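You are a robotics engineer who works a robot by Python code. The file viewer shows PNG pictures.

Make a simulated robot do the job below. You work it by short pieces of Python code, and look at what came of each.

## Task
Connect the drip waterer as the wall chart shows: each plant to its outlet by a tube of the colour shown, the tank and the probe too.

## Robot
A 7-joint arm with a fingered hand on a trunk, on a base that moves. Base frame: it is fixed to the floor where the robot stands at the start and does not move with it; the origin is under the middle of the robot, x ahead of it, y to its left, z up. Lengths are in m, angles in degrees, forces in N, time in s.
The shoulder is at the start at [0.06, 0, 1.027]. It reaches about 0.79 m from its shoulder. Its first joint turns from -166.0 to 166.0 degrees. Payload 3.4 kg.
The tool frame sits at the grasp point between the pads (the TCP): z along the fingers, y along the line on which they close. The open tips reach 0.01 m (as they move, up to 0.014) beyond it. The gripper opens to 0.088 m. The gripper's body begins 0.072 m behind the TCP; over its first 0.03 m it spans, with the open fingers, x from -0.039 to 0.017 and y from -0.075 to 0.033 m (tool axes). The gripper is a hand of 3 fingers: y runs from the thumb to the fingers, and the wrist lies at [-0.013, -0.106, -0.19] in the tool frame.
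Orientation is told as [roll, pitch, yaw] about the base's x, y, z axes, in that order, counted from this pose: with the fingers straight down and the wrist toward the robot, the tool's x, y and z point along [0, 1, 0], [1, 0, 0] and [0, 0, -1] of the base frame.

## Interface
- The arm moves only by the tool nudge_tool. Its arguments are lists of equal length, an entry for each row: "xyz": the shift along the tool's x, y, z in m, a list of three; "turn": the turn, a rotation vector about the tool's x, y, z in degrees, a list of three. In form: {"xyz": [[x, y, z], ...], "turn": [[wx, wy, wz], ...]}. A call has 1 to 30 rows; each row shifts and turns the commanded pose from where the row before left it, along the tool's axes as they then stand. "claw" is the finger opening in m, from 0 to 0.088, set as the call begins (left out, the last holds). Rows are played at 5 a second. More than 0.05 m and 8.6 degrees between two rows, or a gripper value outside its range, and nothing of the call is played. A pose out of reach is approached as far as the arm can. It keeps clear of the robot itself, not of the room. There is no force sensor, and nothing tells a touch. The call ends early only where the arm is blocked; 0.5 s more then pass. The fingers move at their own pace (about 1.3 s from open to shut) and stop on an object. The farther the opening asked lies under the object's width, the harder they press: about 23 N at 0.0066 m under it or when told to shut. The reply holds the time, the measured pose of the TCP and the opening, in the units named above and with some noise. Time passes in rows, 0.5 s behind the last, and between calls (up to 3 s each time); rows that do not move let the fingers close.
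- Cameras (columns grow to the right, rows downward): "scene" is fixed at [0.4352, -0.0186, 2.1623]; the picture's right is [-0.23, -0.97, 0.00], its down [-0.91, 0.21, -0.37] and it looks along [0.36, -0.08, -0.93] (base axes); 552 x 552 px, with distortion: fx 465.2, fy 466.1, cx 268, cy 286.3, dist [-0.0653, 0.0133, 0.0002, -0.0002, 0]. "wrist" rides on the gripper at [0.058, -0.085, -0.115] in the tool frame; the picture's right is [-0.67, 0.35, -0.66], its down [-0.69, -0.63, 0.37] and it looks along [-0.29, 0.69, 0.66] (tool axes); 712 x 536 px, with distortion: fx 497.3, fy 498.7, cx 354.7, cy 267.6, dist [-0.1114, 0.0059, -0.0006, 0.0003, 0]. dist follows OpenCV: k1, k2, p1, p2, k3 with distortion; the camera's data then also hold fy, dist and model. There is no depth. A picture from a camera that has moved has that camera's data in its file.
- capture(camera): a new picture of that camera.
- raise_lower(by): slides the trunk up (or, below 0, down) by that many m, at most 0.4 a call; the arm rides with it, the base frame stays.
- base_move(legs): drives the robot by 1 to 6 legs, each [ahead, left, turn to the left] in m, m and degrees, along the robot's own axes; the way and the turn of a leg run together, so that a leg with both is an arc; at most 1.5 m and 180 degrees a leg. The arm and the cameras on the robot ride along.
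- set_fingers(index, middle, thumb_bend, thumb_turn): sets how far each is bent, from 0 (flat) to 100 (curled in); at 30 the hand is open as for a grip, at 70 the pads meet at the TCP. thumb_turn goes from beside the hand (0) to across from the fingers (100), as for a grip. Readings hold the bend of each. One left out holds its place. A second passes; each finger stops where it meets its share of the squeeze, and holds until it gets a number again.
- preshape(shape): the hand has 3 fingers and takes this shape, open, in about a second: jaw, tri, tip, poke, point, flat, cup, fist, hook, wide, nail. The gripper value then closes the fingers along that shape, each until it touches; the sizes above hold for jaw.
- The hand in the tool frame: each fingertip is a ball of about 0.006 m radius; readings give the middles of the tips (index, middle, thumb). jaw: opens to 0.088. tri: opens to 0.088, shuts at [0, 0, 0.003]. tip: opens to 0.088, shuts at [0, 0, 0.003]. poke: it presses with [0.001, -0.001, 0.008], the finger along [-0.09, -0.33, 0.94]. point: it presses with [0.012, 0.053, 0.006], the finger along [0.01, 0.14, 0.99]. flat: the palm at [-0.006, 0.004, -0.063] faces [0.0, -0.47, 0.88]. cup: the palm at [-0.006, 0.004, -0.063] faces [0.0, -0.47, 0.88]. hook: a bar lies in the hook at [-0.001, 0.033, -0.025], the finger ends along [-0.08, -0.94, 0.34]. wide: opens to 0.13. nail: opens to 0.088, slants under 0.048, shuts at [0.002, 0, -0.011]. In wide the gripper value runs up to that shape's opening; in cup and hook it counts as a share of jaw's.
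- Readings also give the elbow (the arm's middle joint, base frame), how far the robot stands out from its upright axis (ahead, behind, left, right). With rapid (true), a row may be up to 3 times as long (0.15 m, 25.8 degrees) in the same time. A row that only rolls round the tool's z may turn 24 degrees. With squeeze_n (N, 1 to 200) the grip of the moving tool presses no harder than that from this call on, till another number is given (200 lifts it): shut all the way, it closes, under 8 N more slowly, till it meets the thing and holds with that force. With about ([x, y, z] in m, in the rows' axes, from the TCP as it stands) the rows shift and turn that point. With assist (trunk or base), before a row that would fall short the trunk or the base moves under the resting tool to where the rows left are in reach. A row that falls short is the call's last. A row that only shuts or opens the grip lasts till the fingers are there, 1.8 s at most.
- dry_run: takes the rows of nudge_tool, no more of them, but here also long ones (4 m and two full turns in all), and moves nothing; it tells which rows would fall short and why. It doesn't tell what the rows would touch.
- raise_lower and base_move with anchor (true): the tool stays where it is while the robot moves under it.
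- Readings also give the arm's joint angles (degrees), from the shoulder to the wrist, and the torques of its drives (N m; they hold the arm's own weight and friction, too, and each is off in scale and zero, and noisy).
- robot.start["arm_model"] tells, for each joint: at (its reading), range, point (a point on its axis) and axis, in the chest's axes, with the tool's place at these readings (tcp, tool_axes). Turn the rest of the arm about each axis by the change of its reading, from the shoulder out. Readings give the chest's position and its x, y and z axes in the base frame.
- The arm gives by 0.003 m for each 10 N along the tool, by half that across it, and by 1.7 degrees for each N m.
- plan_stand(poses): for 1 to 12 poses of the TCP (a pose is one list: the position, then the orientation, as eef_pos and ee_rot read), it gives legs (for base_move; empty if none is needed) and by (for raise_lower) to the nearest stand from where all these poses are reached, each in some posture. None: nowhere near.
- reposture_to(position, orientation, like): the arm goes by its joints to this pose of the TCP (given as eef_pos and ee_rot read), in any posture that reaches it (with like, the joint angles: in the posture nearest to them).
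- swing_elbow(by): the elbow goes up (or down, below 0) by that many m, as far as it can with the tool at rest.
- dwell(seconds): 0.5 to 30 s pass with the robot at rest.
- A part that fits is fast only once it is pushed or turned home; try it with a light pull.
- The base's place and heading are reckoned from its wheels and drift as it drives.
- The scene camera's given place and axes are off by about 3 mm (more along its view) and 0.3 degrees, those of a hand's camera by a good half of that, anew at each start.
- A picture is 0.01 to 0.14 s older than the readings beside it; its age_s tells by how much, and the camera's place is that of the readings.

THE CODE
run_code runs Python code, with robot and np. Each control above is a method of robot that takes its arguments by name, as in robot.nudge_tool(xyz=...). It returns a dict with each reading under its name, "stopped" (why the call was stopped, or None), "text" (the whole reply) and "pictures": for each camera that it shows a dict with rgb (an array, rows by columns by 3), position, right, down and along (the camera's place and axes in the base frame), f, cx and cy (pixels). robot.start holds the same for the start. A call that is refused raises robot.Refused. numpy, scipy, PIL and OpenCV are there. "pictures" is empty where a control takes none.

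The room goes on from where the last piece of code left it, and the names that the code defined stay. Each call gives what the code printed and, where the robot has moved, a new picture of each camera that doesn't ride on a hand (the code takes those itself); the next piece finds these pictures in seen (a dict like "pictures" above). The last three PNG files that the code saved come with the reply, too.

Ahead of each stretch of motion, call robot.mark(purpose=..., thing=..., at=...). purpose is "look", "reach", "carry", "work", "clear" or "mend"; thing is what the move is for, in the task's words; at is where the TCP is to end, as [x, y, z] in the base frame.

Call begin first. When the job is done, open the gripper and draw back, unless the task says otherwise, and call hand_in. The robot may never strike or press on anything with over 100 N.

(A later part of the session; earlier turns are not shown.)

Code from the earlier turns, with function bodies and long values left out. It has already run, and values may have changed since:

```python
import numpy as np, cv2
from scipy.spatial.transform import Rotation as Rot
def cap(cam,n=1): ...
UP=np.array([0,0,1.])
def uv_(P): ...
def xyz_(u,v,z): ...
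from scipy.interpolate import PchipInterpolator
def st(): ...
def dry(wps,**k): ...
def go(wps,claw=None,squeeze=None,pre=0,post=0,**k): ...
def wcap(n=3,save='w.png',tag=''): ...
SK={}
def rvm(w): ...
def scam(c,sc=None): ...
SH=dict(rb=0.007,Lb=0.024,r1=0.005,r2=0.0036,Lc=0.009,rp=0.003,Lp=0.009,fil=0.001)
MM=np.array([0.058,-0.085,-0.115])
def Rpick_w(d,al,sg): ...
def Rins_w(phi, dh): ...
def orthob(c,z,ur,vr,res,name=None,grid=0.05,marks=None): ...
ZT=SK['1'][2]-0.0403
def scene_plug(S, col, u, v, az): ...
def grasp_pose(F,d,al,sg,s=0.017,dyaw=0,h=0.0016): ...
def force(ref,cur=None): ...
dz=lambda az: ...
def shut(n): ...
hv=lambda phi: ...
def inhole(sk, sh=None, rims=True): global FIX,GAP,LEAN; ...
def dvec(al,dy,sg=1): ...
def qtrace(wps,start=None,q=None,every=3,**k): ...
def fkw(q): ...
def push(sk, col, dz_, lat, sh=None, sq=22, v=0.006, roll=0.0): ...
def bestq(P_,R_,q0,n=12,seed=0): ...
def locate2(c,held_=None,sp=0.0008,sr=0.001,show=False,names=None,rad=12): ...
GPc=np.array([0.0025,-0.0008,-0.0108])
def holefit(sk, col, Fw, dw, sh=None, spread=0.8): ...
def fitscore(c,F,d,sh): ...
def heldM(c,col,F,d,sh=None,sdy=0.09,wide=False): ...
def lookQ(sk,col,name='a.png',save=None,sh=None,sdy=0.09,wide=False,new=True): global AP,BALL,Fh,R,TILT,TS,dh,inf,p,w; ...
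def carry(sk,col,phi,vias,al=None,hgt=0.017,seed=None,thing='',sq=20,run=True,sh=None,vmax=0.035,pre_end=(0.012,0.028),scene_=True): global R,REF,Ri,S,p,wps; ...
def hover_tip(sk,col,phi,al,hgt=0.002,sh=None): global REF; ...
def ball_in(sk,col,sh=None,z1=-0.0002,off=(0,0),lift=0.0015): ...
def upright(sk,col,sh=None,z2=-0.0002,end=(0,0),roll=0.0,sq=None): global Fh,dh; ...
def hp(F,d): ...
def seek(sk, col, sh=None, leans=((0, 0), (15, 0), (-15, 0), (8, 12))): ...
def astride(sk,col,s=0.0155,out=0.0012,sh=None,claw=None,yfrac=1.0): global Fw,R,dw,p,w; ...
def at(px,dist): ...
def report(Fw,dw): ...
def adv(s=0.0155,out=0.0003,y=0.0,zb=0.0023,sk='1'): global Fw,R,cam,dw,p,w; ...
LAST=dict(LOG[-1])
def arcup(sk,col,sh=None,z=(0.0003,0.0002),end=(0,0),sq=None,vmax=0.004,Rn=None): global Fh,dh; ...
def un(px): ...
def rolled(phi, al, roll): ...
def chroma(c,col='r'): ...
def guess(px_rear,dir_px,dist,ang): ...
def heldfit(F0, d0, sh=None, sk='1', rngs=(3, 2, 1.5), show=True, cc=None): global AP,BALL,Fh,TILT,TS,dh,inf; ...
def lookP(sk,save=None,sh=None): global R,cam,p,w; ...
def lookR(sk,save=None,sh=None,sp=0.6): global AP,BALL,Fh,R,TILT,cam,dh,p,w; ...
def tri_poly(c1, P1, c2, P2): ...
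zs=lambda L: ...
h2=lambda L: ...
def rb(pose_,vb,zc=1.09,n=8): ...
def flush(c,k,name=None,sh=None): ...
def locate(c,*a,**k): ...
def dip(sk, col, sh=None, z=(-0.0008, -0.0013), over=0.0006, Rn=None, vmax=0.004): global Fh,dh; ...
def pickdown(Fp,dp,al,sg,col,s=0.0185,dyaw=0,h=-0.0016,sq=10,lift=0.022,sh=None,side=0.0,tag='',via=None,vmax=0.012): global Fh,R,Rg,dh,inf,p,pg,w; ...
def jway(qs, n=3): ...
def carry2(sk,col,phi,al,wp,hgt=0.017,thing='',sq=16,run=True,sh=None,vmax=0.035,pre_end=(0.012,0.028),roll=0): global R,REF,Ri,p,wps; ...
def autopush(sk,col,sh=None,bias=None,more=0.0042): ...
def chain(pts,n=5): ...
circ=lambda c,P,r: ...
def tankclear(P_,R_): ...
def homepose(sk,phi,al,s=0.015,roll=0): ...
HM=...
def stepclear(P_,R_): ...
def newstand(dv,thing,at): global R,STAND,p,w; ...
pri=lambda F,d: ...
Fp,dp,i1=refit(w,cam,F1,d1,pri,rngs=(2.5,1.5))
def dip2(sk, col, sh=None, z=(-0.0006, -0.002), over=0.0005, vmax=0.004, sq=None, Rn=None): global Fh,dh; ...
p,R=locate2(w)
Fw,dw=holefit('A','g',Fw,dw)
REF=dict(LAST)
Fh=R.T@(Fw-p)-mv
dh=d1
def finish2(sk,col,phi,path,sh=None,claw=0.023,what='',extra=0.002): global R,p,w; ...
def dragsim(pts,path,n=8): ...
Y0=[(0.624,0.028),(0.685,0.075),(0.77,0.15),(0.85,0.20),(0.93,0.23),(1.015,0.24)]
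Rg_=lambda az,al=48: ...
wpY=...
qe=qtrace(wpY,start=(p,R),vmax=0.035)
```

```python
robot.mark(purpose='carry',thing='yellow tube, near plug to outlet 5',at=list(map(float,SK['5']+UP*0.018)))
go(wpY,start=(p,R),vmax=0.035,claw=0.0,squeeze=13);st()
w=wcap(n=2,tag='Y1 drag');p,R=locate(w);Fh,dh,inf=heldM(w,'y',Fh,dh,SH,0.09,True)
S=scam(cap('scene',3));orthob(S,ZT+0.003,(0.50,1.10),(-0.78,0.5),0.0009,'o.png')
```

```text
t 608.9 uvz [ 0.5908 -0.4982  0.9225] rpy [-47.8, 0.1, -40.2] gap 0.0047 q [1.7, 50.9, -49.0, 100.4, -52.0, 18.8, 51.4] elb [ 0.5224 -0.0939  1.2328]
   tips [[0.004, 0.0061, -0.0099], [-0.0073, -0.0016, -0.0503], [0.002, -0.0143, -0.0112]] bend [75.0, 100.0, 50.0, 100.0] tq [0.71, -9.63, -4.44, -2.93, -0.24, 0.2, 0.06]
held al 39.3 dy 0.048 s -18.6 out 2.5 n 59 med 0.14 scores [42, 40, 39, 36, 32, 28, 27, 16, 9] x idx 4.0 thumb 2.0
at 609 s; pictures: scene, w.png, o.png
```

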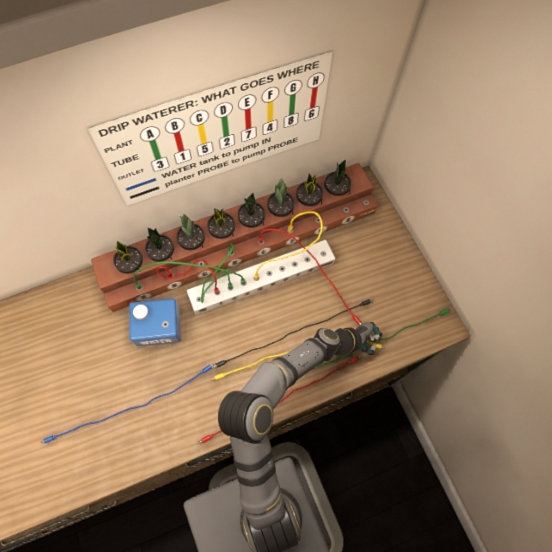

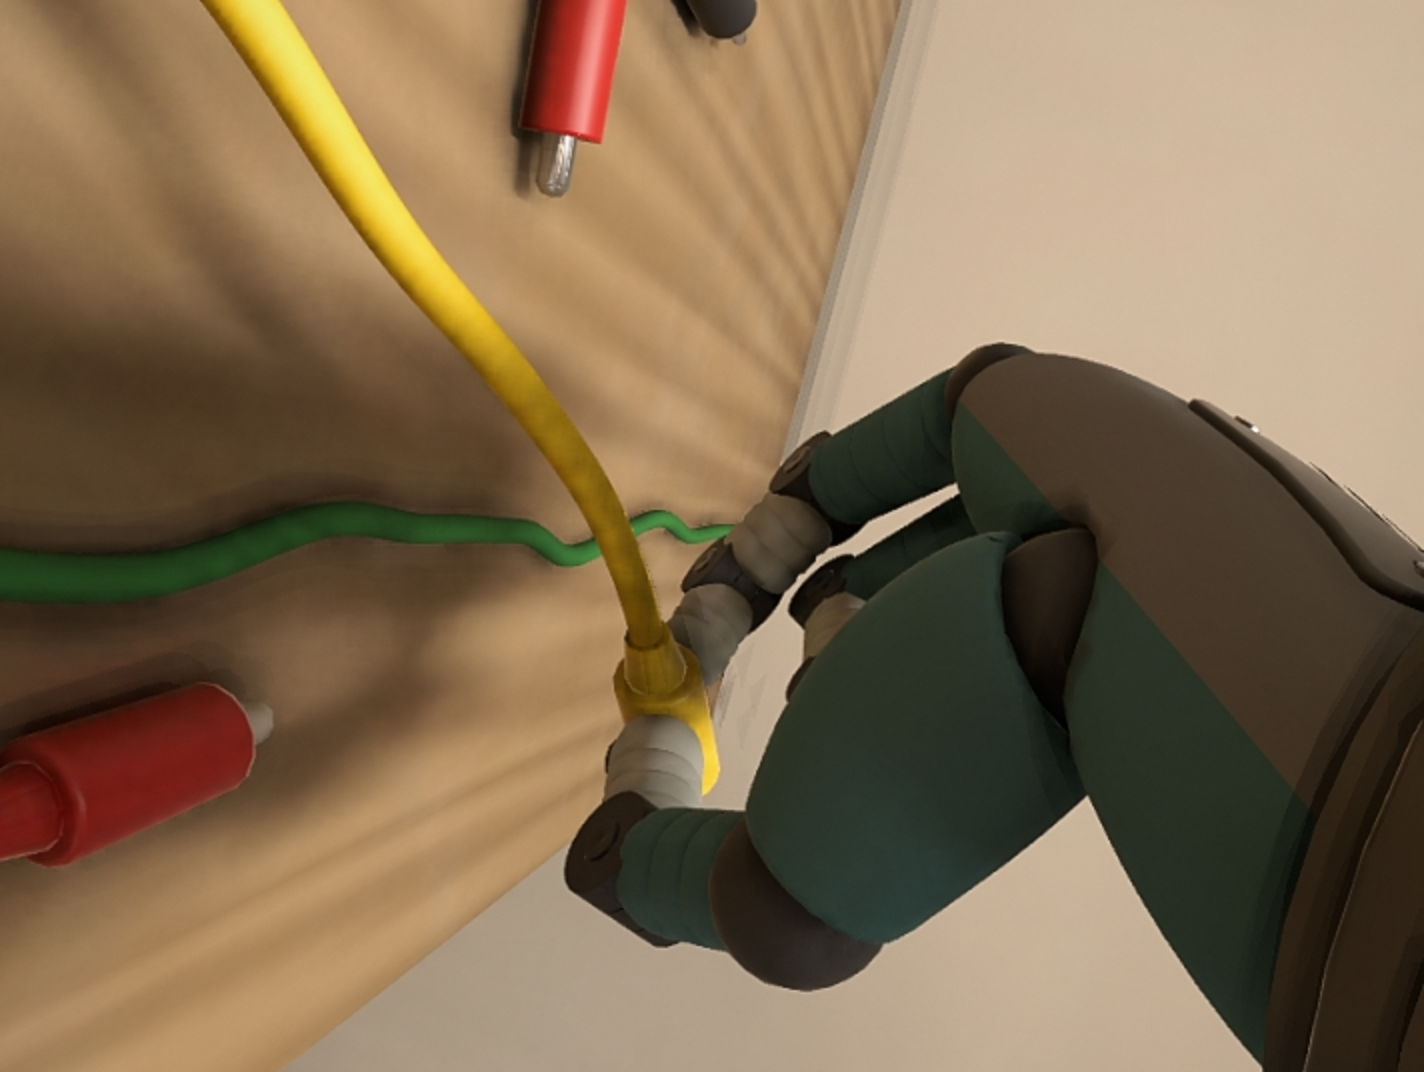

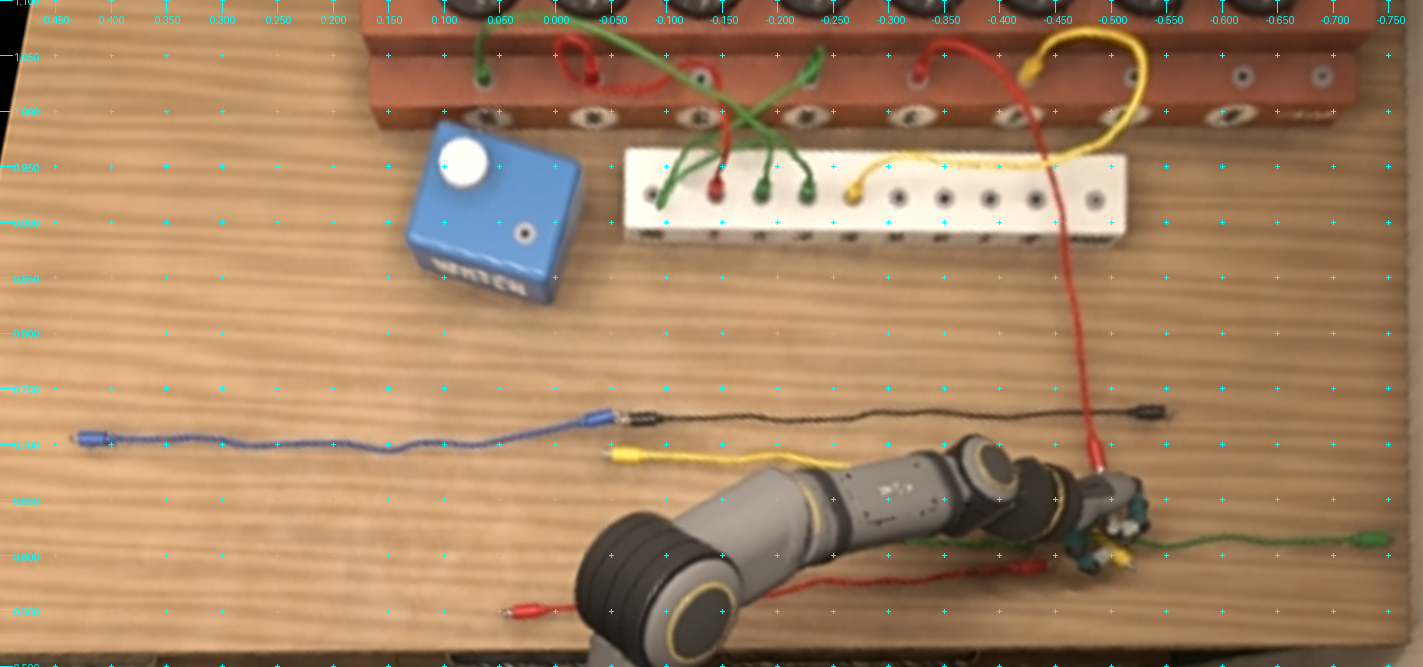

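```python
print(np.round([uv_(SK[k]) for k in '345678'],4))
carry('5','y',36,[(0.635,-0.475,0.97,0.15),(0.735,-0.40,0.995,0.6),(0.825,-0.355,0.975,0.95)],al=42,hgt=0.016,thing='yellow tube, near plug to outlet 5',sq=13,run=False,pre_end=(0.035,0.008),seed=[10,52,-27,78,-75,-26,141])
```

```text
[[ 0.9086 -0.2223  0.9201]
 [ 0.908  -0.2623  0.9201]
 [ 0.9075 -0.3023  0.9201]
 [ 0.9069 -0.3422  0.9201]
 [ 0.9064 -0.3822  0.9201]
 [ 0.9058 -0.4222  0.9201]]
12 36 [ 14  53 -24  78 -70 -28 135]
13 34 [ 11  54 -29  78 -68 -31 137]
14 37 [ 16  52 -21  78 -71 -27 135]
16 33 [  9  55 -31  78 -67 -32 138]
17 rows: every row is in reach
fingertips at the last pose, as now bent (base frame): [[0.949, -0.156, 0.956], [0.917, -0.176, 0.975], [0.933, -0.143, 0.955]]
0 [ 0.603 -0.493  0.933] [  1  48 -49 101 -51  19  51] 0.0 cam [ 0.64  -0.348  0.971]
3 [ 0.656 -0.46   0.979] [  4  32 -42 103 -45  14  48] 0.0 cam [ 0.67  -0.321  1.044]
6 [ 0.707 -0.419  0.993] [ 20  23 -23 105 -32   7  43] 0.1 cam [ 0.689 -0.297  1.085]
9 [ 0.761 -0.386  0.992] [ 58  26  21 103 -23   2  38] 0.0 cam [ 0.71  -0.292  1.104]
12 [ 0.823 -0.356  0.976] [ 76  48  49  93 -21   2  35] 0.1 cam [ 0.741 -0.303  1.095]
15 [ 0.902 -0.311  0.948] [ 58  57  41  79 -18   1  39] 0.0 cam [ 0.814 -0.27   1.068]
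16 [ 0.912 -0.303  0.946] [ 55  57  39  78 -17   0  40] 0.0 cam [ 0.825 -0.262  1.066]
at 609 s; pictures: scene
```

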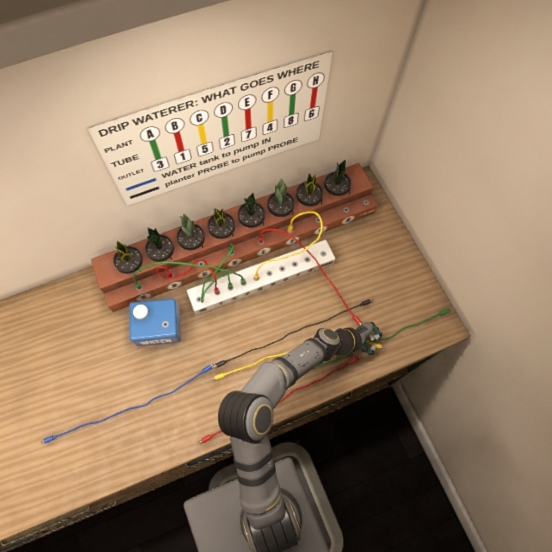

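```python
q0=np.array(LAST['joint angles']);Ri=Rins_w(36,dvec(42,0,-1));G=Fh+dh*inf['s'];pe=SK['5']+UP*(0.016-inf['s'])-Ri@G
pa=pe+UP*0.012-hv(36)*0.05
q1=bestq(pa,Ri,np.array([10,52,-27,78,-75,-26,141.]))
for t in np.linspace(0,1,9):
    P_,R_=fkw(q0+(q1-q0)*t)[:2];print(round(t,2),uv_(P_).round(3),'z',uv_(R_[:,2]).round(2),'y',uv_(R_[:,1]).round(2),'cam',uv_(P_+R_@MM).round(3))
```

```text
20 39 [ 16  49 -28  84 -70 -35 133]
21 39 [ 17  48 -26  84 -71 -34 132]
21 38 [ 15  49 -29  84 -69 -35 133]
22 38 [ 13  50 -31  84 -69 -36 134]
0.0 [ 0.592 -0.498  0.923] z [-0.57 -0.47 -0.67] y [ 0.64 -0.77 -0.  ] cam [ 0.633 -0.353  0.957]
0.12 [ 0.636 -0.492  0.91 ] z [-0.4  -0.45 -0.8 ] y [ 0.66 -0.75  0.1 ] cam [ 0.663 -0.348  0.959]
0.25 [ 0.679 -0.48   0.902] z [-0.22 -0.4  -0.89] y [ 0.65 -0.74  0.17] cam [ 0.691 -0.34   0.966]
0.38 [ 0.721 -0.463  0.899] z [-0.03 -0.31 -0.95] y [ 0.63 -0.75  0.22] cam [ 0.716 -0.33   0.978]
0.5 [ 0.76  -0.441  0.901] z [ 0.15 -0.18 -0.97] y [ 0.6  -0.76  0.24] cam [ 0.738 -0.319  0.993]
0.62 [ 0.796 -0.417  0.909] z [ 0.31 -0.04 -0.95] y [ 0.58 -0.79  0.22] cam [ 0.755 -0.309  1.012]
0.75 [ 0.826 -0.39   0.921] z [ 0.44  0.12 -0.89] y [ 0.57 -0.81  0.17] cam [ 0.768 -0.301  1.033]
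0.88 [ 0.852 -0.361  0.937] z [ 0.54  0.28 -0.79] y [ 0.57 -0.82  0.1 ] cam [ 0.778 -0.295  1.055]
1.0 [ 0.872 -0.333  0.958] z [ 0.6   0.44 -0.67] y [ 0.59 -0.81  0.  ] cam [ 0.784 -0.291  1.078]
at 609 s; pictures: none, as the robot has not moved
```

```python
qa=q0+(q1-q0)*0.25+np.array([3,-16,0,3,0,0,0]);qb=q0+(q1-q0)*0.62+np.array([4,-15,0,3,0,0,0])
J=jway([q0,qa,qb,q1],3)
e0=Rot.from_matrix(R@J[0][2].T).as_rotvec();d0=p-J[0][1];wp=[]
for i,(qq,P_,R_) in enumerate(J):
    t=i/(len(J)-1);P2=P_+d0*(1-t);R2=rvm(e0*(1-t))@R_
    if i: wp.append((P2,R2))
    print(uv_(P2).round(3),'z',uv_(R2[:,2]).round(2),'y',uv_(R2[:,1]).round(2),'cam',uv_(P2+R2@MM).round(3))
carry2('5','y',36,42,wp[:-1],hgt=0.016,thing='yellow tube, near plug to outlet 5',sq=13,run=False,pre_end=(0.04,0.010))
```

```text
[ 0.595 -0.497  0.923] z [-0.57 -0.48 -0.67] y [ 0.64 -0.76 -0.  ] cam [ 0.635 -0.352  0.957]
[ 0.636 -0.5    0.965] z [-0.31 -0.44 -0.84] y [ 0.61 -0.77  0.18] cam [ 0.663 -0.357  1.017]
[ 0.67  -0.499  1.   ] z [-0.07 -0.4  -0.91] y [ 0.54 -0.78  0.31] cam [ 0.68  -0.358  1.063]
[ 0.697 -0.492  1.003] z [ 0.1  -0.34 -0.93] y [ 0.5  -0.79  0.34] cam [ 0.693 -0.356  1.076]
[ 0.728 -0.483  1.011] z [ 0.26 -0.27 -0.93] y [ 0.47 -0.8   0.36] cam [ 0.707 -0.353  1.091]
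[ 0.761 -0.468  1.024] z [ 0.41 -0.17 -0.89] y [ 0.45 -0.82  0.37] cam [ 0.722 -0.347  1.111]
[ 0.796 -0.442  1.037] z [ 0.54 -0.05 -0.84] y [ 0.45 -0.83  0.34] cam [ 0.737 -0.334  1.129]
[ 0.828 -0.411  1.027] z [ 0.61  0.1  -0.79] y [ 0.48 -0.84  0.27] cam [ 0.753 -0.32   1.127]
[ 0.853 -0.374  0.998] z [ 0.62  0.27 -0.73] y [ 0.53 -0.83  0.15] cam [ 0.77  -0.306  1.108]
[ 0.872 -0.333  0.958] z [ 0.6   0.44 -0.67] y [ 0.59 -0.81  0.  ] cam [ 0.784 -0.291  1.078]
18 rows: every row is in reach
fingertips at the last pose, as now bent (base frame): [[0.949, -0.156, 0.956], [0.917, -0.176, 0.975], [0.934, -0.143, 0.955]]
0 [ 0.601 -0.497  0.929] [  2  49 -49 100 -51  18  52] 0.0 cam [ 0.64  -0.353  0.967]
3 [ 0.646 -0.499  0.978] [  4  40 -48 100 -47  10  56] 0.0 cam [ 0.668 -0.357  1.034]
6 [ 0.702 -0.491  1.004] [ 11  34 -41  98 -40   0  61] 0.0 cam [ 0.695 -0.356  1.078]
9 [ 0.773 -0.461  1.029] [ 32  30 -13  94 -41  -5  68] 0.0 cam [ 0.727 -0.343  1.118]
12 [ 0.84  -0.394  1.016] [ 56  38  23  89 -56  -5  81] 0.1 cam [ 0.761 -0.313  1.121]
15 [ 0.881 -0.326  0.955] [ 67  58  49  83 -66   3  82] 0.1 cam [ 0.793 -0.285  1.075]
17 [ 0.912 -0.303  0.946] [ 56  58  40  78 -64   1  86] 0.1 cam [ 0.825 -0.262  1.066]
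at 609 s; pictures: scene
```

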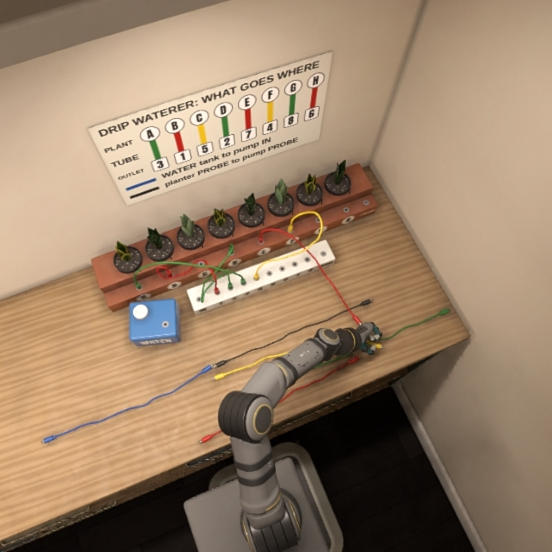

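```python
wp2=[(P_-UP*max(0,P_[2]-0.99)*0.45,R_) for P_,R_ in wp[:-1]]
carry2('5','y',34,42,wp2,hgt=0.015,thing='yellow tube, near plug to outlet 5',sq=13,pre_end=(0.04,0.010))
```

```text
18 rows: every row is in reach
fingertips at the last pose, as now bent (base frame): [[0.949, -0.156, 0.955], [0.916, -0.175, 0.974], [0.934, -0.143, 0.954]]
t 613.0 uvz [ 0.9091 -0.307   0.9453] rpy [48.1, -0.2, -46.4] gap 0.0047 q [41.3, 50.5, 16.9, 79.6, -72.5, -9.3, 112.2] elb [ 0.4814 -0.2007  1.2304]
   tips [[0.0032, 0.0059, -0.0097], [-0.0073, -0.0016, -0.0503], [0.003, -0.0137, -0.0113]] bend [75.0, 100.0, 50.0, 100.0] tq [0.93, -12.63, 1.09, -4.95, 0.17, -0.35, -0.06]
held al 28.0 dy 0.016 s -18.2 out 3.8 n 55 med 0.23 scores [50, 50, 47, 45, 45, 45, 44, 27, 1] x idx 3.2 thumb 3.0
   sd [0.2 0.2 0.3] tip-sock [-4.7 -4.1  6.9] ball [-4.2 -3.7  9.6] tilt [-10.9  -8.6] axis at pinch [ 0.4 -0.  33.4] t 613.0
at 613 s; pictures: scene, w.png, a.png
```

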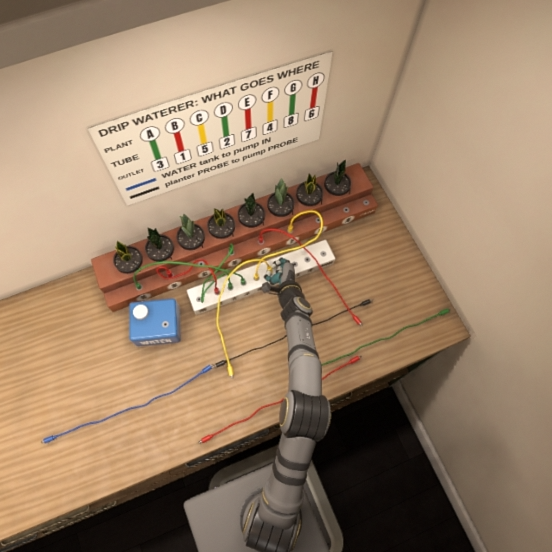

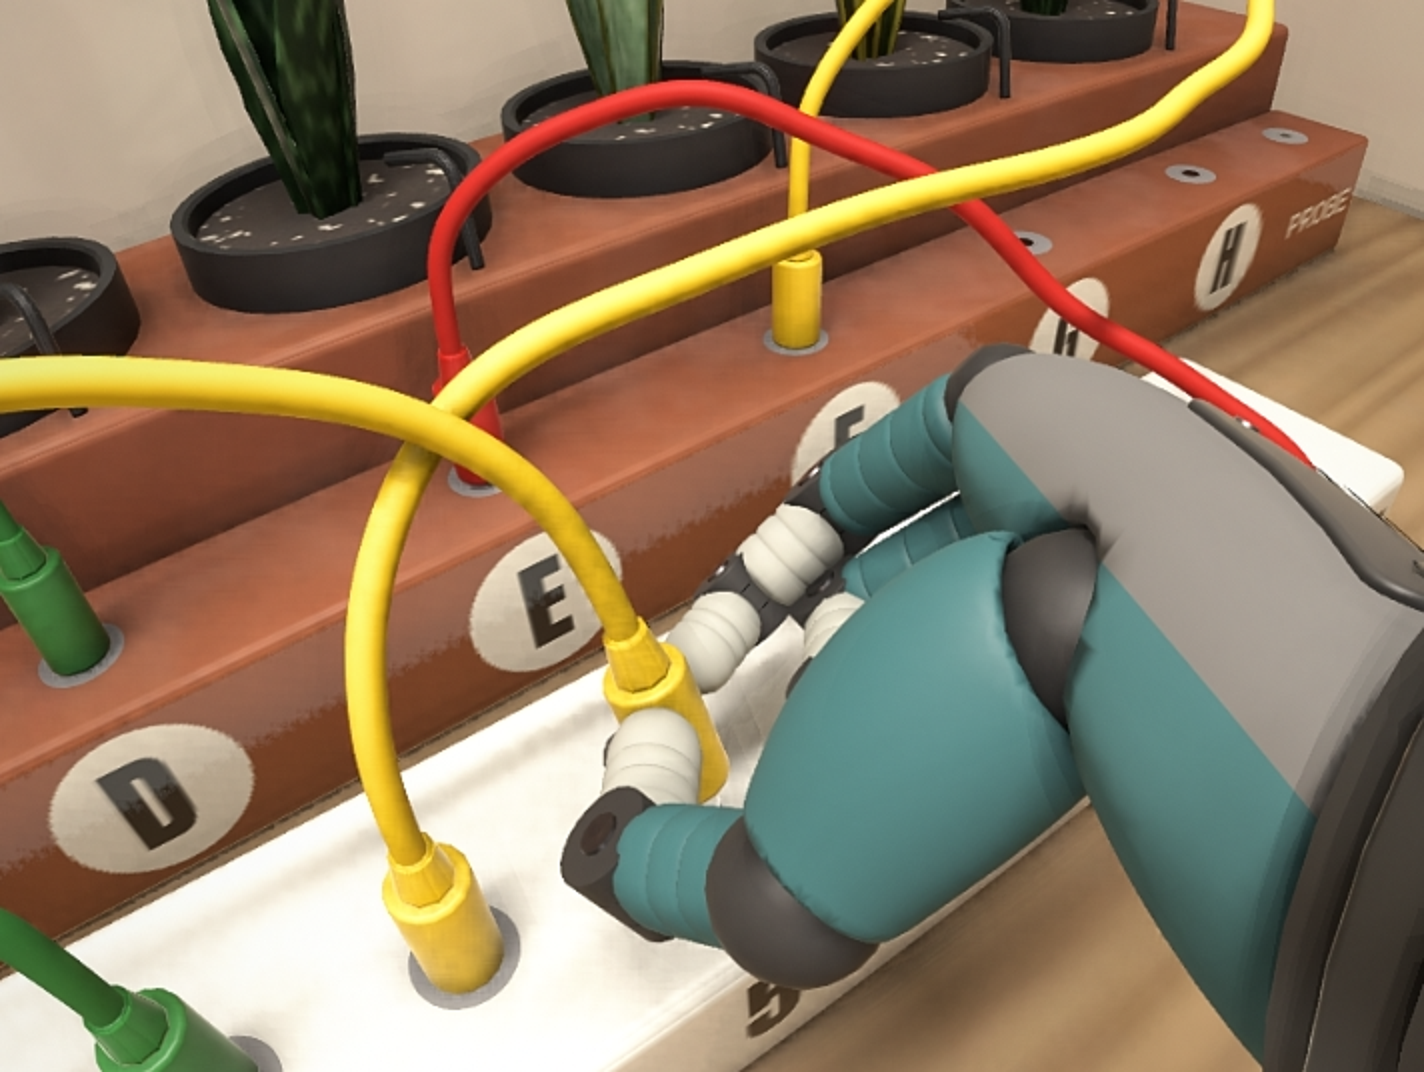

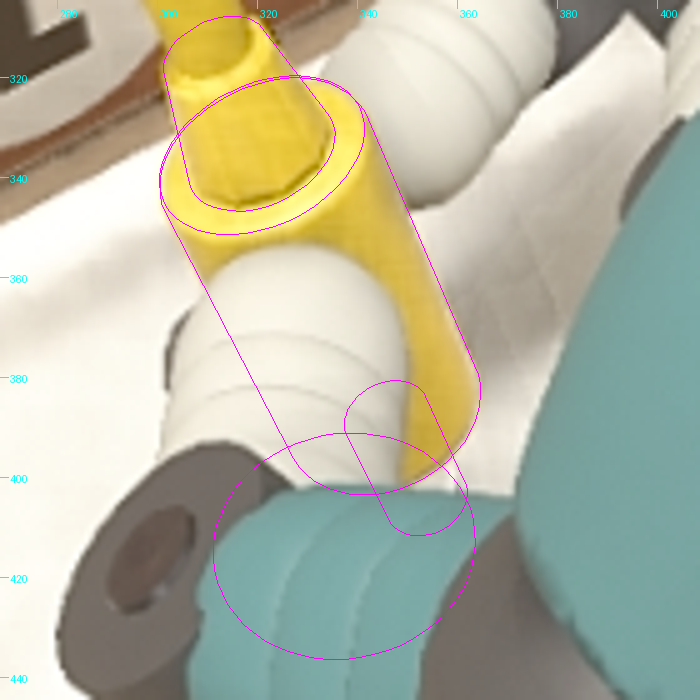

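```python
robot.mark(purpose='work',thing='yellow tube plug into outlet 5',at=list(map(float,SK['5']+UP*0.016)))
dip('5','y',z=(-0.0008,-0.0018),Rn=Rins_w(34,dvec(32,0,-1)),vmax=0.005);st()
```

```text
force [-4.3  0.7 -0.9]
held al 30.7 dy -0.007 s -18.2 out 4.3 n 52 med 0.28 scores [49, 49, 48, 47, 46, 45, 45, 41, 40] x idx 3.2 thumb 2.4
   sd [0.2 0.2 0.3] tip-sock [-0.1  0.1 -3. ] ball [-0.   0.2 -0.2] tilt [-1.4 -0.6] axis at pinch [ 0.6  0.4 24.1] t 614.9
   in hole: gap 6.0 lean [1.3 1. ] fix [-0.6 -0.5] {'n': 58, 'med': 0.29, 'dl': np.float64(-0.03)}
t 614.9 uvz [ 0.9104 -0.307   0.9365] rpy [57.8, -0.2, -46.8] gap 0.0047 q [38.7, 53.2, 10.5, 81.2, -53.7, -22.7, 101.7] elb [ 0.4902 -0.199   1.2154]
   tips [[0.0032, 0.0059, -0.0097], [-0.0073, -0.0016, -0.0503], [0.0024, -0.0137, -0.0121]] bend [75.0, 100.0, 50.0, 100.0] tq [1.55, -11.01, -0.18, -3.42, -0.03, -0.02, -0.16]
at 615 s; pictures: scene, a.png
```

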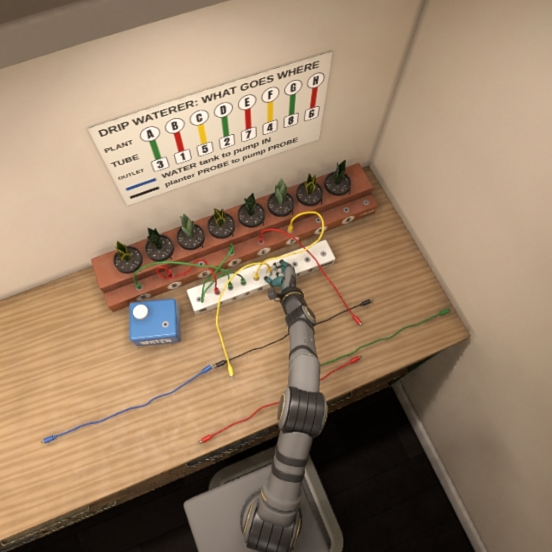

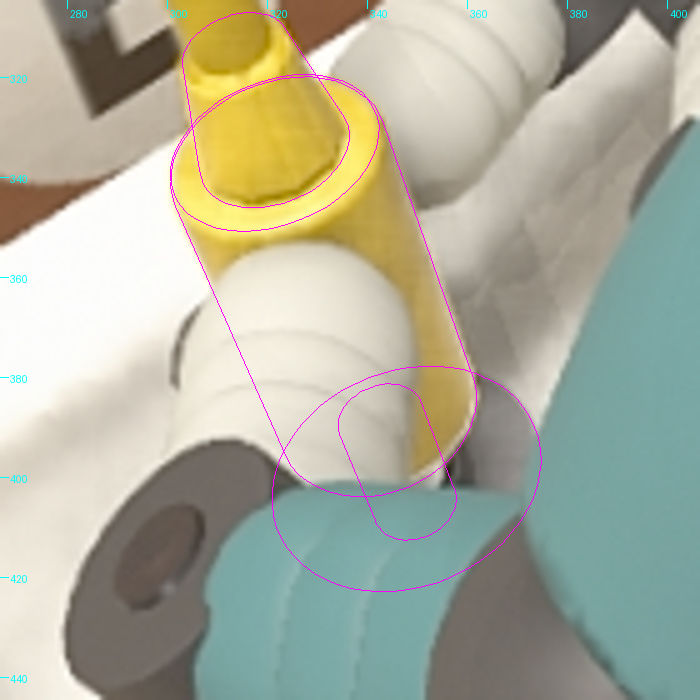

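```python
push('5','y',GAP+0.0042,FIX*0.5,sq=20);st()
```

```text
force [ -3.2   1.6 -10. ]
held al 27.4 dy 0.028 s -15.1 out 6.7 n 54 med 0.23 scores [53, 52, 52, 48, 48, -3] x idx 3.6 thumb 2.2
   sd [0.1 0.2 0.2] tip-sock [-0.6 -0.1 -5.6] ball [-0.5  0.1 -2.8] tilt [-2.7 -4.1] axis at pinch [ 0.5  1.6 18.4] t 616.0
   in hole: gap 2.9 lean [2.9 4.1] fix [-1.1 -1.5] {'n': 52, 'med': 0.18, 'dl': np.float64(-0.06)}
t 616.0 uvz [ 0.9094 -0.3065  0.9304] rpy [58.1, -0.4, -46.8] gap 0.0034 q [38.5, 54.2, 10.0, 80.9, -52.4, -23.7, 100.4] elb [ 0.4902 -0.1971  1.2116]
   tips [[0.0036, 0.0048, -0.0109], [-0.0073, -0.0016, -0.0503], [0.0022, -0.0144, -0.0114]] bend [75.0, 100.0, 50.0, 100.0] tq [0.67, -5.59, -0.75, 0.47, -0.58, 1.42, -0.36]
at 616 s; pictures: scene, a.png
```

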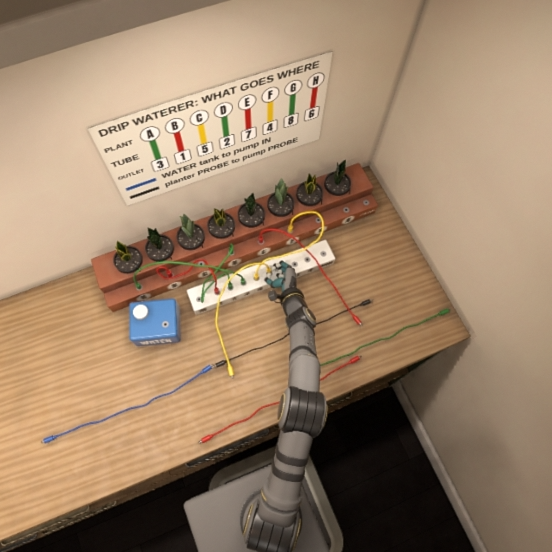

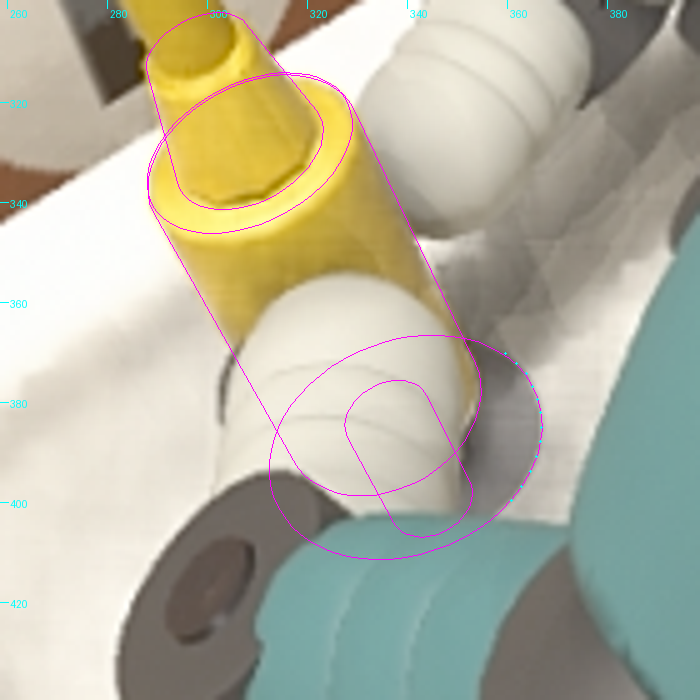

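```python
def repinch(sk,col,s=0.0165,out=0.0012,sh=None,claw=0.017,what='',Rn=None,go2=True):
    global w,p,R,Fw,dw,Fh,dh,REF
    sh=sh or SH;Fw=p+R@Fh;dw=R@dh;fz=max(-force(REF)[2],0);Rn=R if Rn is None else Rn
    def off(R_,p_):
        d1=R_.T@dw;n=np.array([d1[2],0,-d1[0]]);n/=np.linalg.norm(n);return R_.T@(Fw-dw*s-p_)-n*out-GPc
    pt=p+Rn@off(Rn,p)
    robot.mark(purpose='work',thing=what,at=list(map(float,pt)))
    go([(p+UP*(0.001+fz*0.0003),R),(pt+UP*fz*0.00048,Rn)],start=(p,R),vmax=0.005,claw=claw,pre=1);st()
    w=wcap(n=2,tag=sk+' astride',save=None);p,R=locate2(w);Fw,dw=holefit(sk,col,Fw,dw,sh=sh)
    mv=off(R,p);print('rest',(mv*1e3).round(1))
    if not go2 or np.linalg.norm(mv)>0.005: return
    d1=R.T@dw;n=np.array([d1[2],0,-d1[0]])
    if abs(mv@n)>0.0005 or abs(mv[1])>0.0012 or abs(mv@d1)>0.002: go([(p+R@mv,R)],start=(p,R),vmax=0.004)
    else: mv=mv*0
    REF=dict(LAST);shut(20);Fh=R.T@(Fw-p)-mv;dh=d1
    lookQ(sk,col,wide=True,sh=sh);inhole(sk,sh)
    if -0.001<inf['e']<0.0035: push(sk,col,GAP+0.0062,FIX*0.7,sq=23,sh=sh);st()
repinch('5','y',out=0.002,what='yellow tube plug into outlet 5')
```

```text
t 618.4 uvz [ 0.9104 -0.3004  0.931 ] rpy [57.7, -0.1, -46.7] gap 0.0168 q [37.8, 53.4, 10.0, 81.8, -51.1, -23.2, 99.6] elb [ 0.4906 -0.1974  1.213 ]
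   tips [[0.0024, 0.0134, -0.0104], [-0.007, -0.0027, -0.0402], [0.002, -0.0163, -0.0105]] bend [72.0, 93.0, 50.0, 100.0] tq [0.75, -13.69, 0.42, -4.25, 0.21, -0.65, -0.07]
al 27.3 dy 0.02 s -16.5 out 2.6 y 1.6 gap 2.2 lean [3.4 3.8] 70 0.23
rest [0.3 1.6 0.5]
held al 31.0 dy 0.012 s -14.7 out -0.6 n 57 med 0.17 scores [56, 55, 47, 37, 14, 11, 8, 7, 1] x idx 3.3 thumb 1.6
   sd [0.2 0.2 0.2] tip-sock [-0.6 -0.4 -5.4] ball [-0.5 -0.3 -2.6] tilt [-0.5 -1.2] axis at pinch [-0.3  0.1 18.3] t 620.6
   in hole: gap 3.3 lean [0.6 1.1] fix [-0.2 -0.4] {'n': 60, 'med': 0.16, 'dl': np.float64(-0.03)}
force [ -1.8   1.  -10.8]
held al 32.3 dy -0.079 s -13.1 out -0.7 n 58 med 0.31 scores [34, 29, 28, 11, 4, -3] x idx 2.3 thumb 4.2
   sd [0.1 0.2 0.2] tip-sock [-0.4  0.6 -5.9] ball [-0.3  0.4 -3.1] tilt [-1.9  3.6] axis at pinch [ 0.3 -0.8 16.2] t 621.9
   in hole: gap 3.1 lean [ 1.6 -2.3] fix [-0.5  0.8] {'n': 64, 'med': 0.23, 'dl': np.float64(-0.05)}
t 621.9 uvz [ 0.9144 -0.3015  0.9277] rpy [58.0, -0.5, -46.7] gap 0.0078 q [37.6, 54.8, 9.8, 80.4, -50.7, -23.6, 99.0] elb [ 0.4955 -0.1982  1.2096]
   tips [[0.0023, 0.0082, -0.0113], [-0.0072, -0.0018, -0.0485], [0.0042, -0.0111, -0.0131]] bend [74.0, 100.0, 50.0, 100.0] tq [0.87, -5.81, -1.03, 0.84, -0.59, 1.44, -0.31]
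at 622 s; pictures: scene, a.png
```

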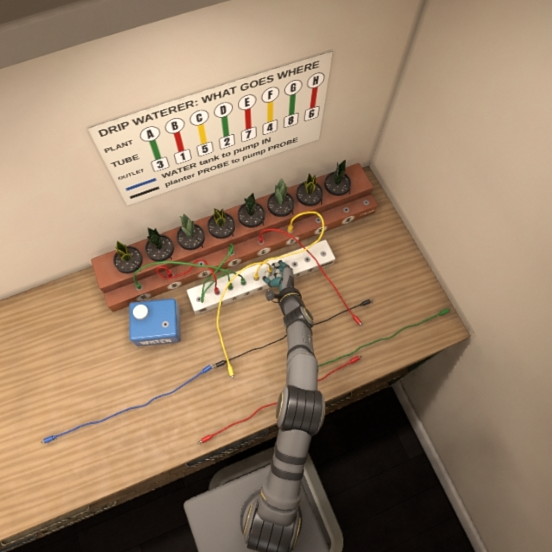

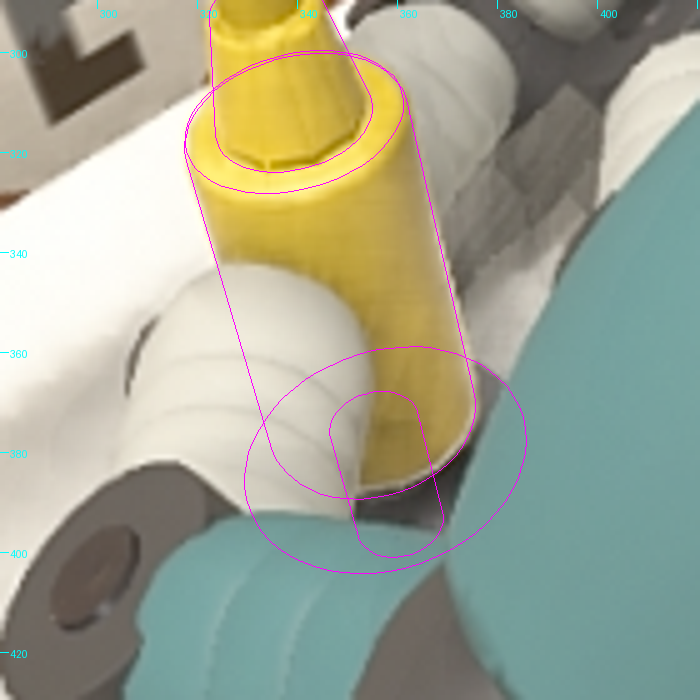

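```python
def pumpclear(P_,R_):
    X=np.array([uv_(P_+R_@m[:3]) for m in HM]);d=np.maximum(np.maximum(0.878-X[:,0],X[:,0]-0.948),np.maximum(-0.505-X[:,1],X[:,1]+0.06));dz_=X[:,2]-0.920
    c=np.where((d>0)&(dz_>0),np.hypot(d,dz_),np.maximum(d,dz_))-HM[:,3];return c.min().round(4),HM[c.argmin()].round(3)
print(pumpclear(p,R))
if pumpclear(p,R)[0]>0.003: push('5','y',0.0045,FIX*0.7,sq=25);st()
```

```text
(np.float64(0.0059), array([-0.011,  0.026, -0.03 ,  0.008]))
force [ -5.1   1.9 -11.2]
held al 31.4 dy -0.049 s -13.0 out -0.9 n 58 med 0.20 scores [51, 40, 37, 36, 7, 3] x idx 2.3 thumb 4.2
   sd [0.1 0.2 0.2] tip-sock [-0.6 -0.  -9.4] ball [-0.5 -0.1 -6.6] tilt [-1.7  1.6] axis at pinch [ 0.1 -0.6 12.5] t 622.6
   in hole: gap -0.7 lean [ 1.8 -1.7] fix [-0.5  0.5] {'n': 57, 'med': 0.15, 'dl': np.float64(-0.03)}
t 622.6 uvz [ 0.914  -0.3024  0.9238] rpy [58.0, -0.6, -46.7] gap 0.0073 q [37.4, 55.2, 9.6, 80.4, -49.9, -24.1, 98.3] elb [ 0.4947 -0.1966  1.2075]
   tips [[0.0023, 0.0082, -0.0113], [-0.0072, -0.0018, -0.0485], [0.0042, -0.0111, -0.0131]] bend [74.0, 100.0, 50.0, 100.0] tq [1.08, -5.03, -1.37, 2.15, -0.7, 1.68, -0.35]
at 623 s; pictures: scene, a.png
```

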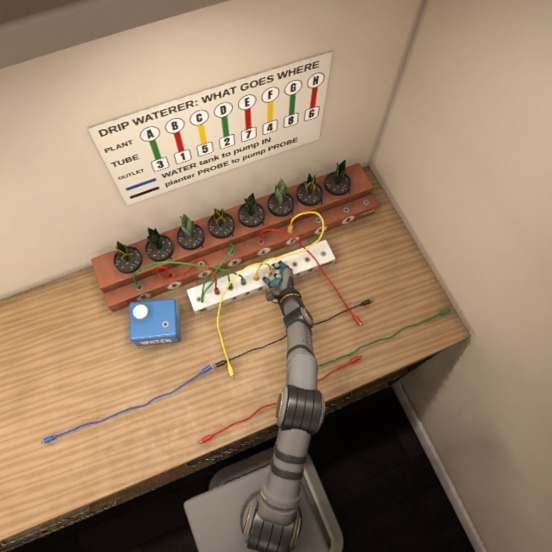

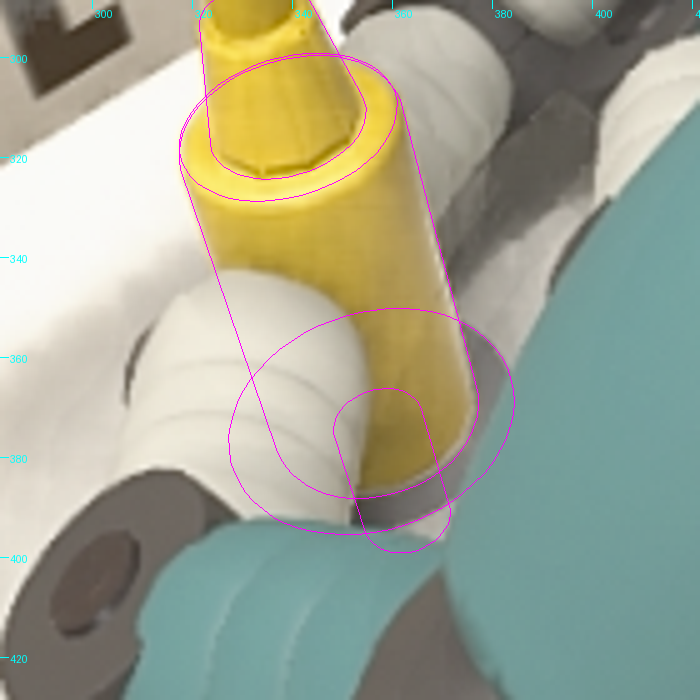

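```python
if finish2('5','y',34,[(0.016,0.003),(0.07,0.035)],what='yellow tube plug in outlet 5'):
    flush(w,'5','b.png')
    for k in '34':
        try: flush(w,k)
        except Exception as e: print(k,e)
S=scam(cap('scene',3));orthob(S,ZT+0.003,(0.55,1.10),(-0.45,0.2),0.0006,'o.png')
```

```text
pull [-5.1  1.1  1.7]
held al 32.2 dy -0.016 s -13.6 out -1.6 n 46 med 0.32 scores [43, 33, 31, 25, 21, 13] x idx 2.8 thumb 2.6
   sd [0.1 0.2 0.2] tip-sock [-0.5 -0.1 -9.4] ball [-0.5 -0.1 -6.6] tilt [-0.5  0.6] axis at pinch [-0.3 -0.3 13.2] t 623.5
   in hole: gap -0.6 lean [ 0.3 -0.6] fix [-0.1  0.2] {'n': 52, 'med': 0.23, 'dl': np.float64(-0.05)}
t 626.3 uvz [ 0.8543 -0.34    0.9607] rpy [57.8, -0.1, -46.9] gap 0.0234 q [46.0, 44.9, 9.5, 90.8, -63.1, -28.2, 108.2] elb [ 0.4542 -0.2051  1.2492]
   tips [[0.0009, 0.0187, -0.0102], [-0.007, -0.0024, -0.0401], [0.0006, -0.0185, -0.0108]] bend [70.0, 93.0, 50.0, 100.0] tq [1.71, -12.69, 0.79, -4.3, 0.15, -0.55, 0.0]
standing: gap -0.2 tilt [ 3.7 -1. ] rear [-1.4  0.2 24. ] 75 0.23 [0.33 0.08 0.3  0.57 0.71]
5 ring off [-0.  -0.1] r 9.0 39 | gap -0.4 tilt [ 0.1 -0.6] 70 0.33
3 ring off [-0.1  0. ] r 9.0 32 | gap -0.5 tilt [ 0.2 -0.3] 28 0.12
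4 ring off [-0.1 -0. ] r 9.0 39 | gap -0.3 tilt [ 0.1 -0.4] 81 0.24
at 626 s; pictures: scene, a.png, b.png, o.png
```

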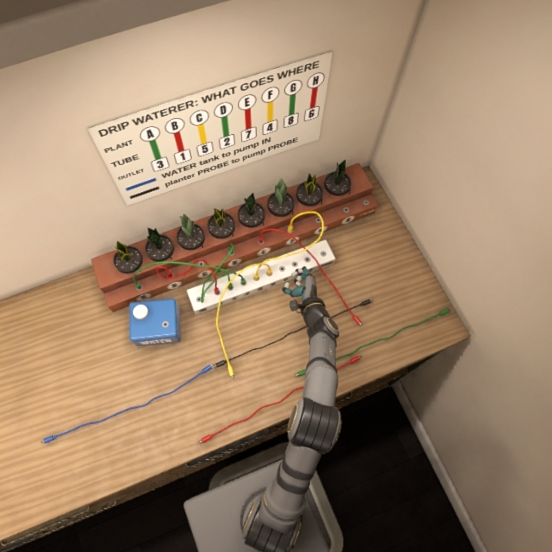

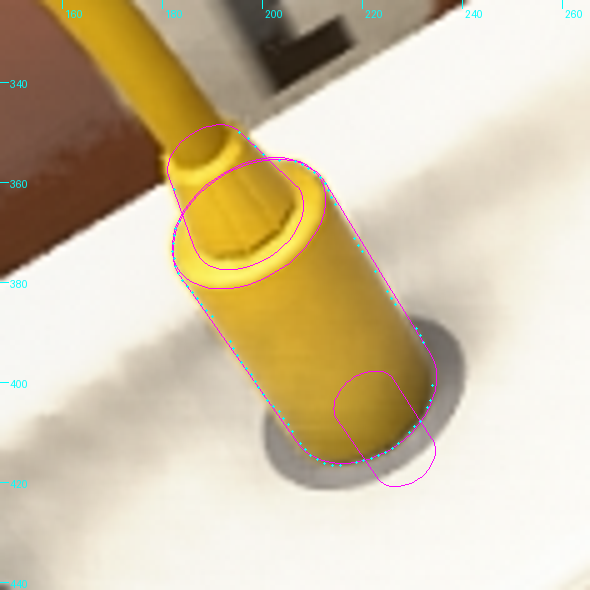

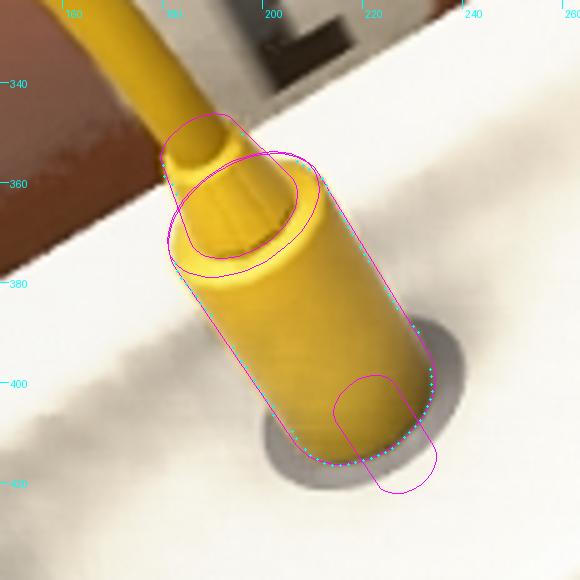

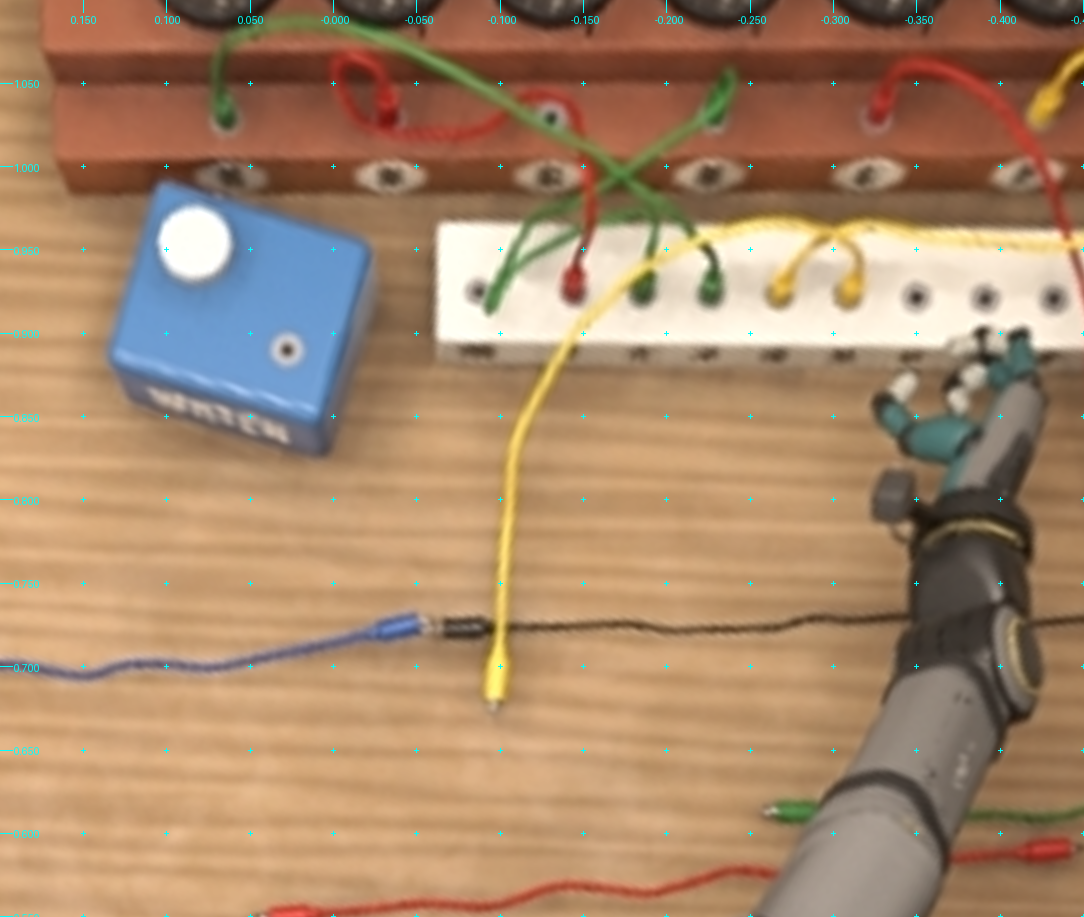

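```python
Fp,dp=scene_plug(S,'y',0.69,-0.097,177)
print(HM[HM[:,0]>0.03].round(3));print(HM[:,2].min(),LAST['chest'] if 'chest' in LAST else LAST['chest position'])
def segclear(P_,R_,a,b,r,M=None):
    M=HM if M is None else M;X=np.array([uv_(P_+R_@m[:3]) for m in M]);a=np.array(a);b=np.array(b);t=np.clip((X-a)@(b-a)/((b-a)@(b-a)),0,1);c=np.linalg.norm(X-a-t[:,None]*(b-a),axis=1)-M[:,3]-r;return c.min().round(4)
for al in (48,42,36,30):
    for dy in (0,-8,-15):
        pg,Rg=grasp_pose(Fp,dp,al,-1,s=0.0165,h=-0.002,dyaw=dy)
        print(al,dy,'cam',uv_(pg+Rg@MM).round(3),'tank',np.round(tankclear(pg,Rg),3),'pump',pumpclear(pg,Rg)[0],'black',segclear(pg,Rg,(0.724,-0.068,0.886),(0.724,-0.09,0.886),0.006),'blue',segclear(pg,Rg,(0.722,-0.026,0.886),(0.726,-0.05,0.886),0.0065))
```

```text
plug [ 0.6989 -0.0991  0.8862] az -177
[[ 0.058 -0.09  -0.121  0.014]
 [ 0.058 -0.089 -0.123  0.005]
 [ 0.048 -0.08  -0.123  0.005]
 [ 0.038 -0.072 -0.123  0.005]]
-0.19 [0.2537, -0.0161, 1.0855]
48 0 cam [ 0.813 -0.008  0.912] tank [-0.006  0.059] pump 0.047 black 0.0019 blue 0.0039
48 -8 cam [ 0.824 -0.024  0.912] tank [0.007 0.057] pump 0.0347 black -0.002 blue 0.0031
48 -15 cam [ 0.833 -0.039  0.912] tank [0.02  0.062] pump 0.0259 black -0.0052 blue 0.003
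42 0 cam [ 0.809 -0.008  0.924] tank [-0.003  0.075] pump 0.0515 black 0.0034 blue 0.0059
42 -8 cam [ 0.821 -0.024  0.924] tank [0.008 0.072] pump 0.0393 black -0.0005 blue 0.0042
42 -15 cam [ 0.829 -0.039  0.924] tank [0.02  0.074] pump 0.0306 black -0.0042 blue 0.0037
36 0 cam [ 0.805 -0.008  0.935] tank [0.002 0.093] pump 0.059 black 0.0049 blue 0.0078
36 -8 cam [ 0.816 -0.023  0.935] tank [0.008 0.088] pump 0.0472 black 0.0006 blue 0.0054
36 -15 cam [ 0.825 -0.038  0.935] tank [0.02  0.087] pump 0.0389 black -0.0031 blue 0.0045
30 0 cam [ 0.799 -0.009  0.946] tank [0.008 0.102] pump 0.0687 black 0.0062 blue 0.0094
30 -8 cam [ 0.81  -0.023  0.946] tank [0.01  0.101] pump 0.0574 black 0.0017 blue 0.0066
30 -15 cam [ 0.819 -0.037  0.946] tank [0.021 0.1  ] pump 0.0495 black -0.0021 blue 0.0051
at 626 s; pictures: none, as the robot has not moved
```

```python
S=scam(cap('scene',8));orthob(S,ZT+0.006,(0.65,0.78),(-0.16,0.0),0.00018,'o.png',grid=0.02)
dp=dz(177);Fp=xyz_(0.690,-0.0968,ZT+0.0064)+dp*0.0124
for al in (48,42,36):
    for dy in (0,-6,-12):
        pg,Rg=grasp_pose(Fp,dp,al,-1,s=0.0165,h=-0.002,dyaw=dy)
        print(al,dy,'cam',uv_(pg+Rg@MM).round(3),'tank',np.round(tankclear(pg,Rg),3),'pump',pumpclear(pg,Rg)[0],'black',segclear(pg,Rg,(0.724,-0.068,0.886),(0.724,-0.09,0.886),0.006),'blue',segclear(pg,Rg,(0.722,-0.026,0.886),(0.726,-0.05,0.886),0.0065))
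```

```text
48 0 cam [ 0.813 -0.018  0.912] tank [0.004 0.062] pump 0.0464 black 0.0052 blue 0.0063
48 -6 cam [ 0.821 -0.031  0.912] tank [0.015 0.064] pump 0.0383 black 0.0022 blue 0.0054
48 -12 cam [ 0.827 -0.045  0.912] tank [0.023 0.069] pump 0.0317 black -0.0006 blue 0.0052
42 0 cam [ 0.809 -0.018  0.924] tank [0.005 0.078] pump 0.0509 black 0.0073 blue 0.0087
42 -6 cam [ 0.817 -0.03   0.924] tank [0.015 0.077] pump 0.0428 black 0.0041 blue 0.0071
42 -12 cam [ 0.823 -0.044  0.924] tank [0.027 0.08 ] pump 0.0362 black 0.001 blue 0.0064
36 0 cam [ 0.805 -0.018  0.935] tank [0.006 0.094] pump 0.0584 black 0.0092 blue 0.0107
36 -6 cam [ 0.812 -0.03   0.935] tank [0.016 0.092] pump 0.0506 black 0.0058 blue 0.0088
36 -12 cam [ 0.819 -0.042  0.935] tank [0.027 0.092] pump 0.0441 black 0.0026 blue 0.0074
at 626 s; pictures: o.png
```

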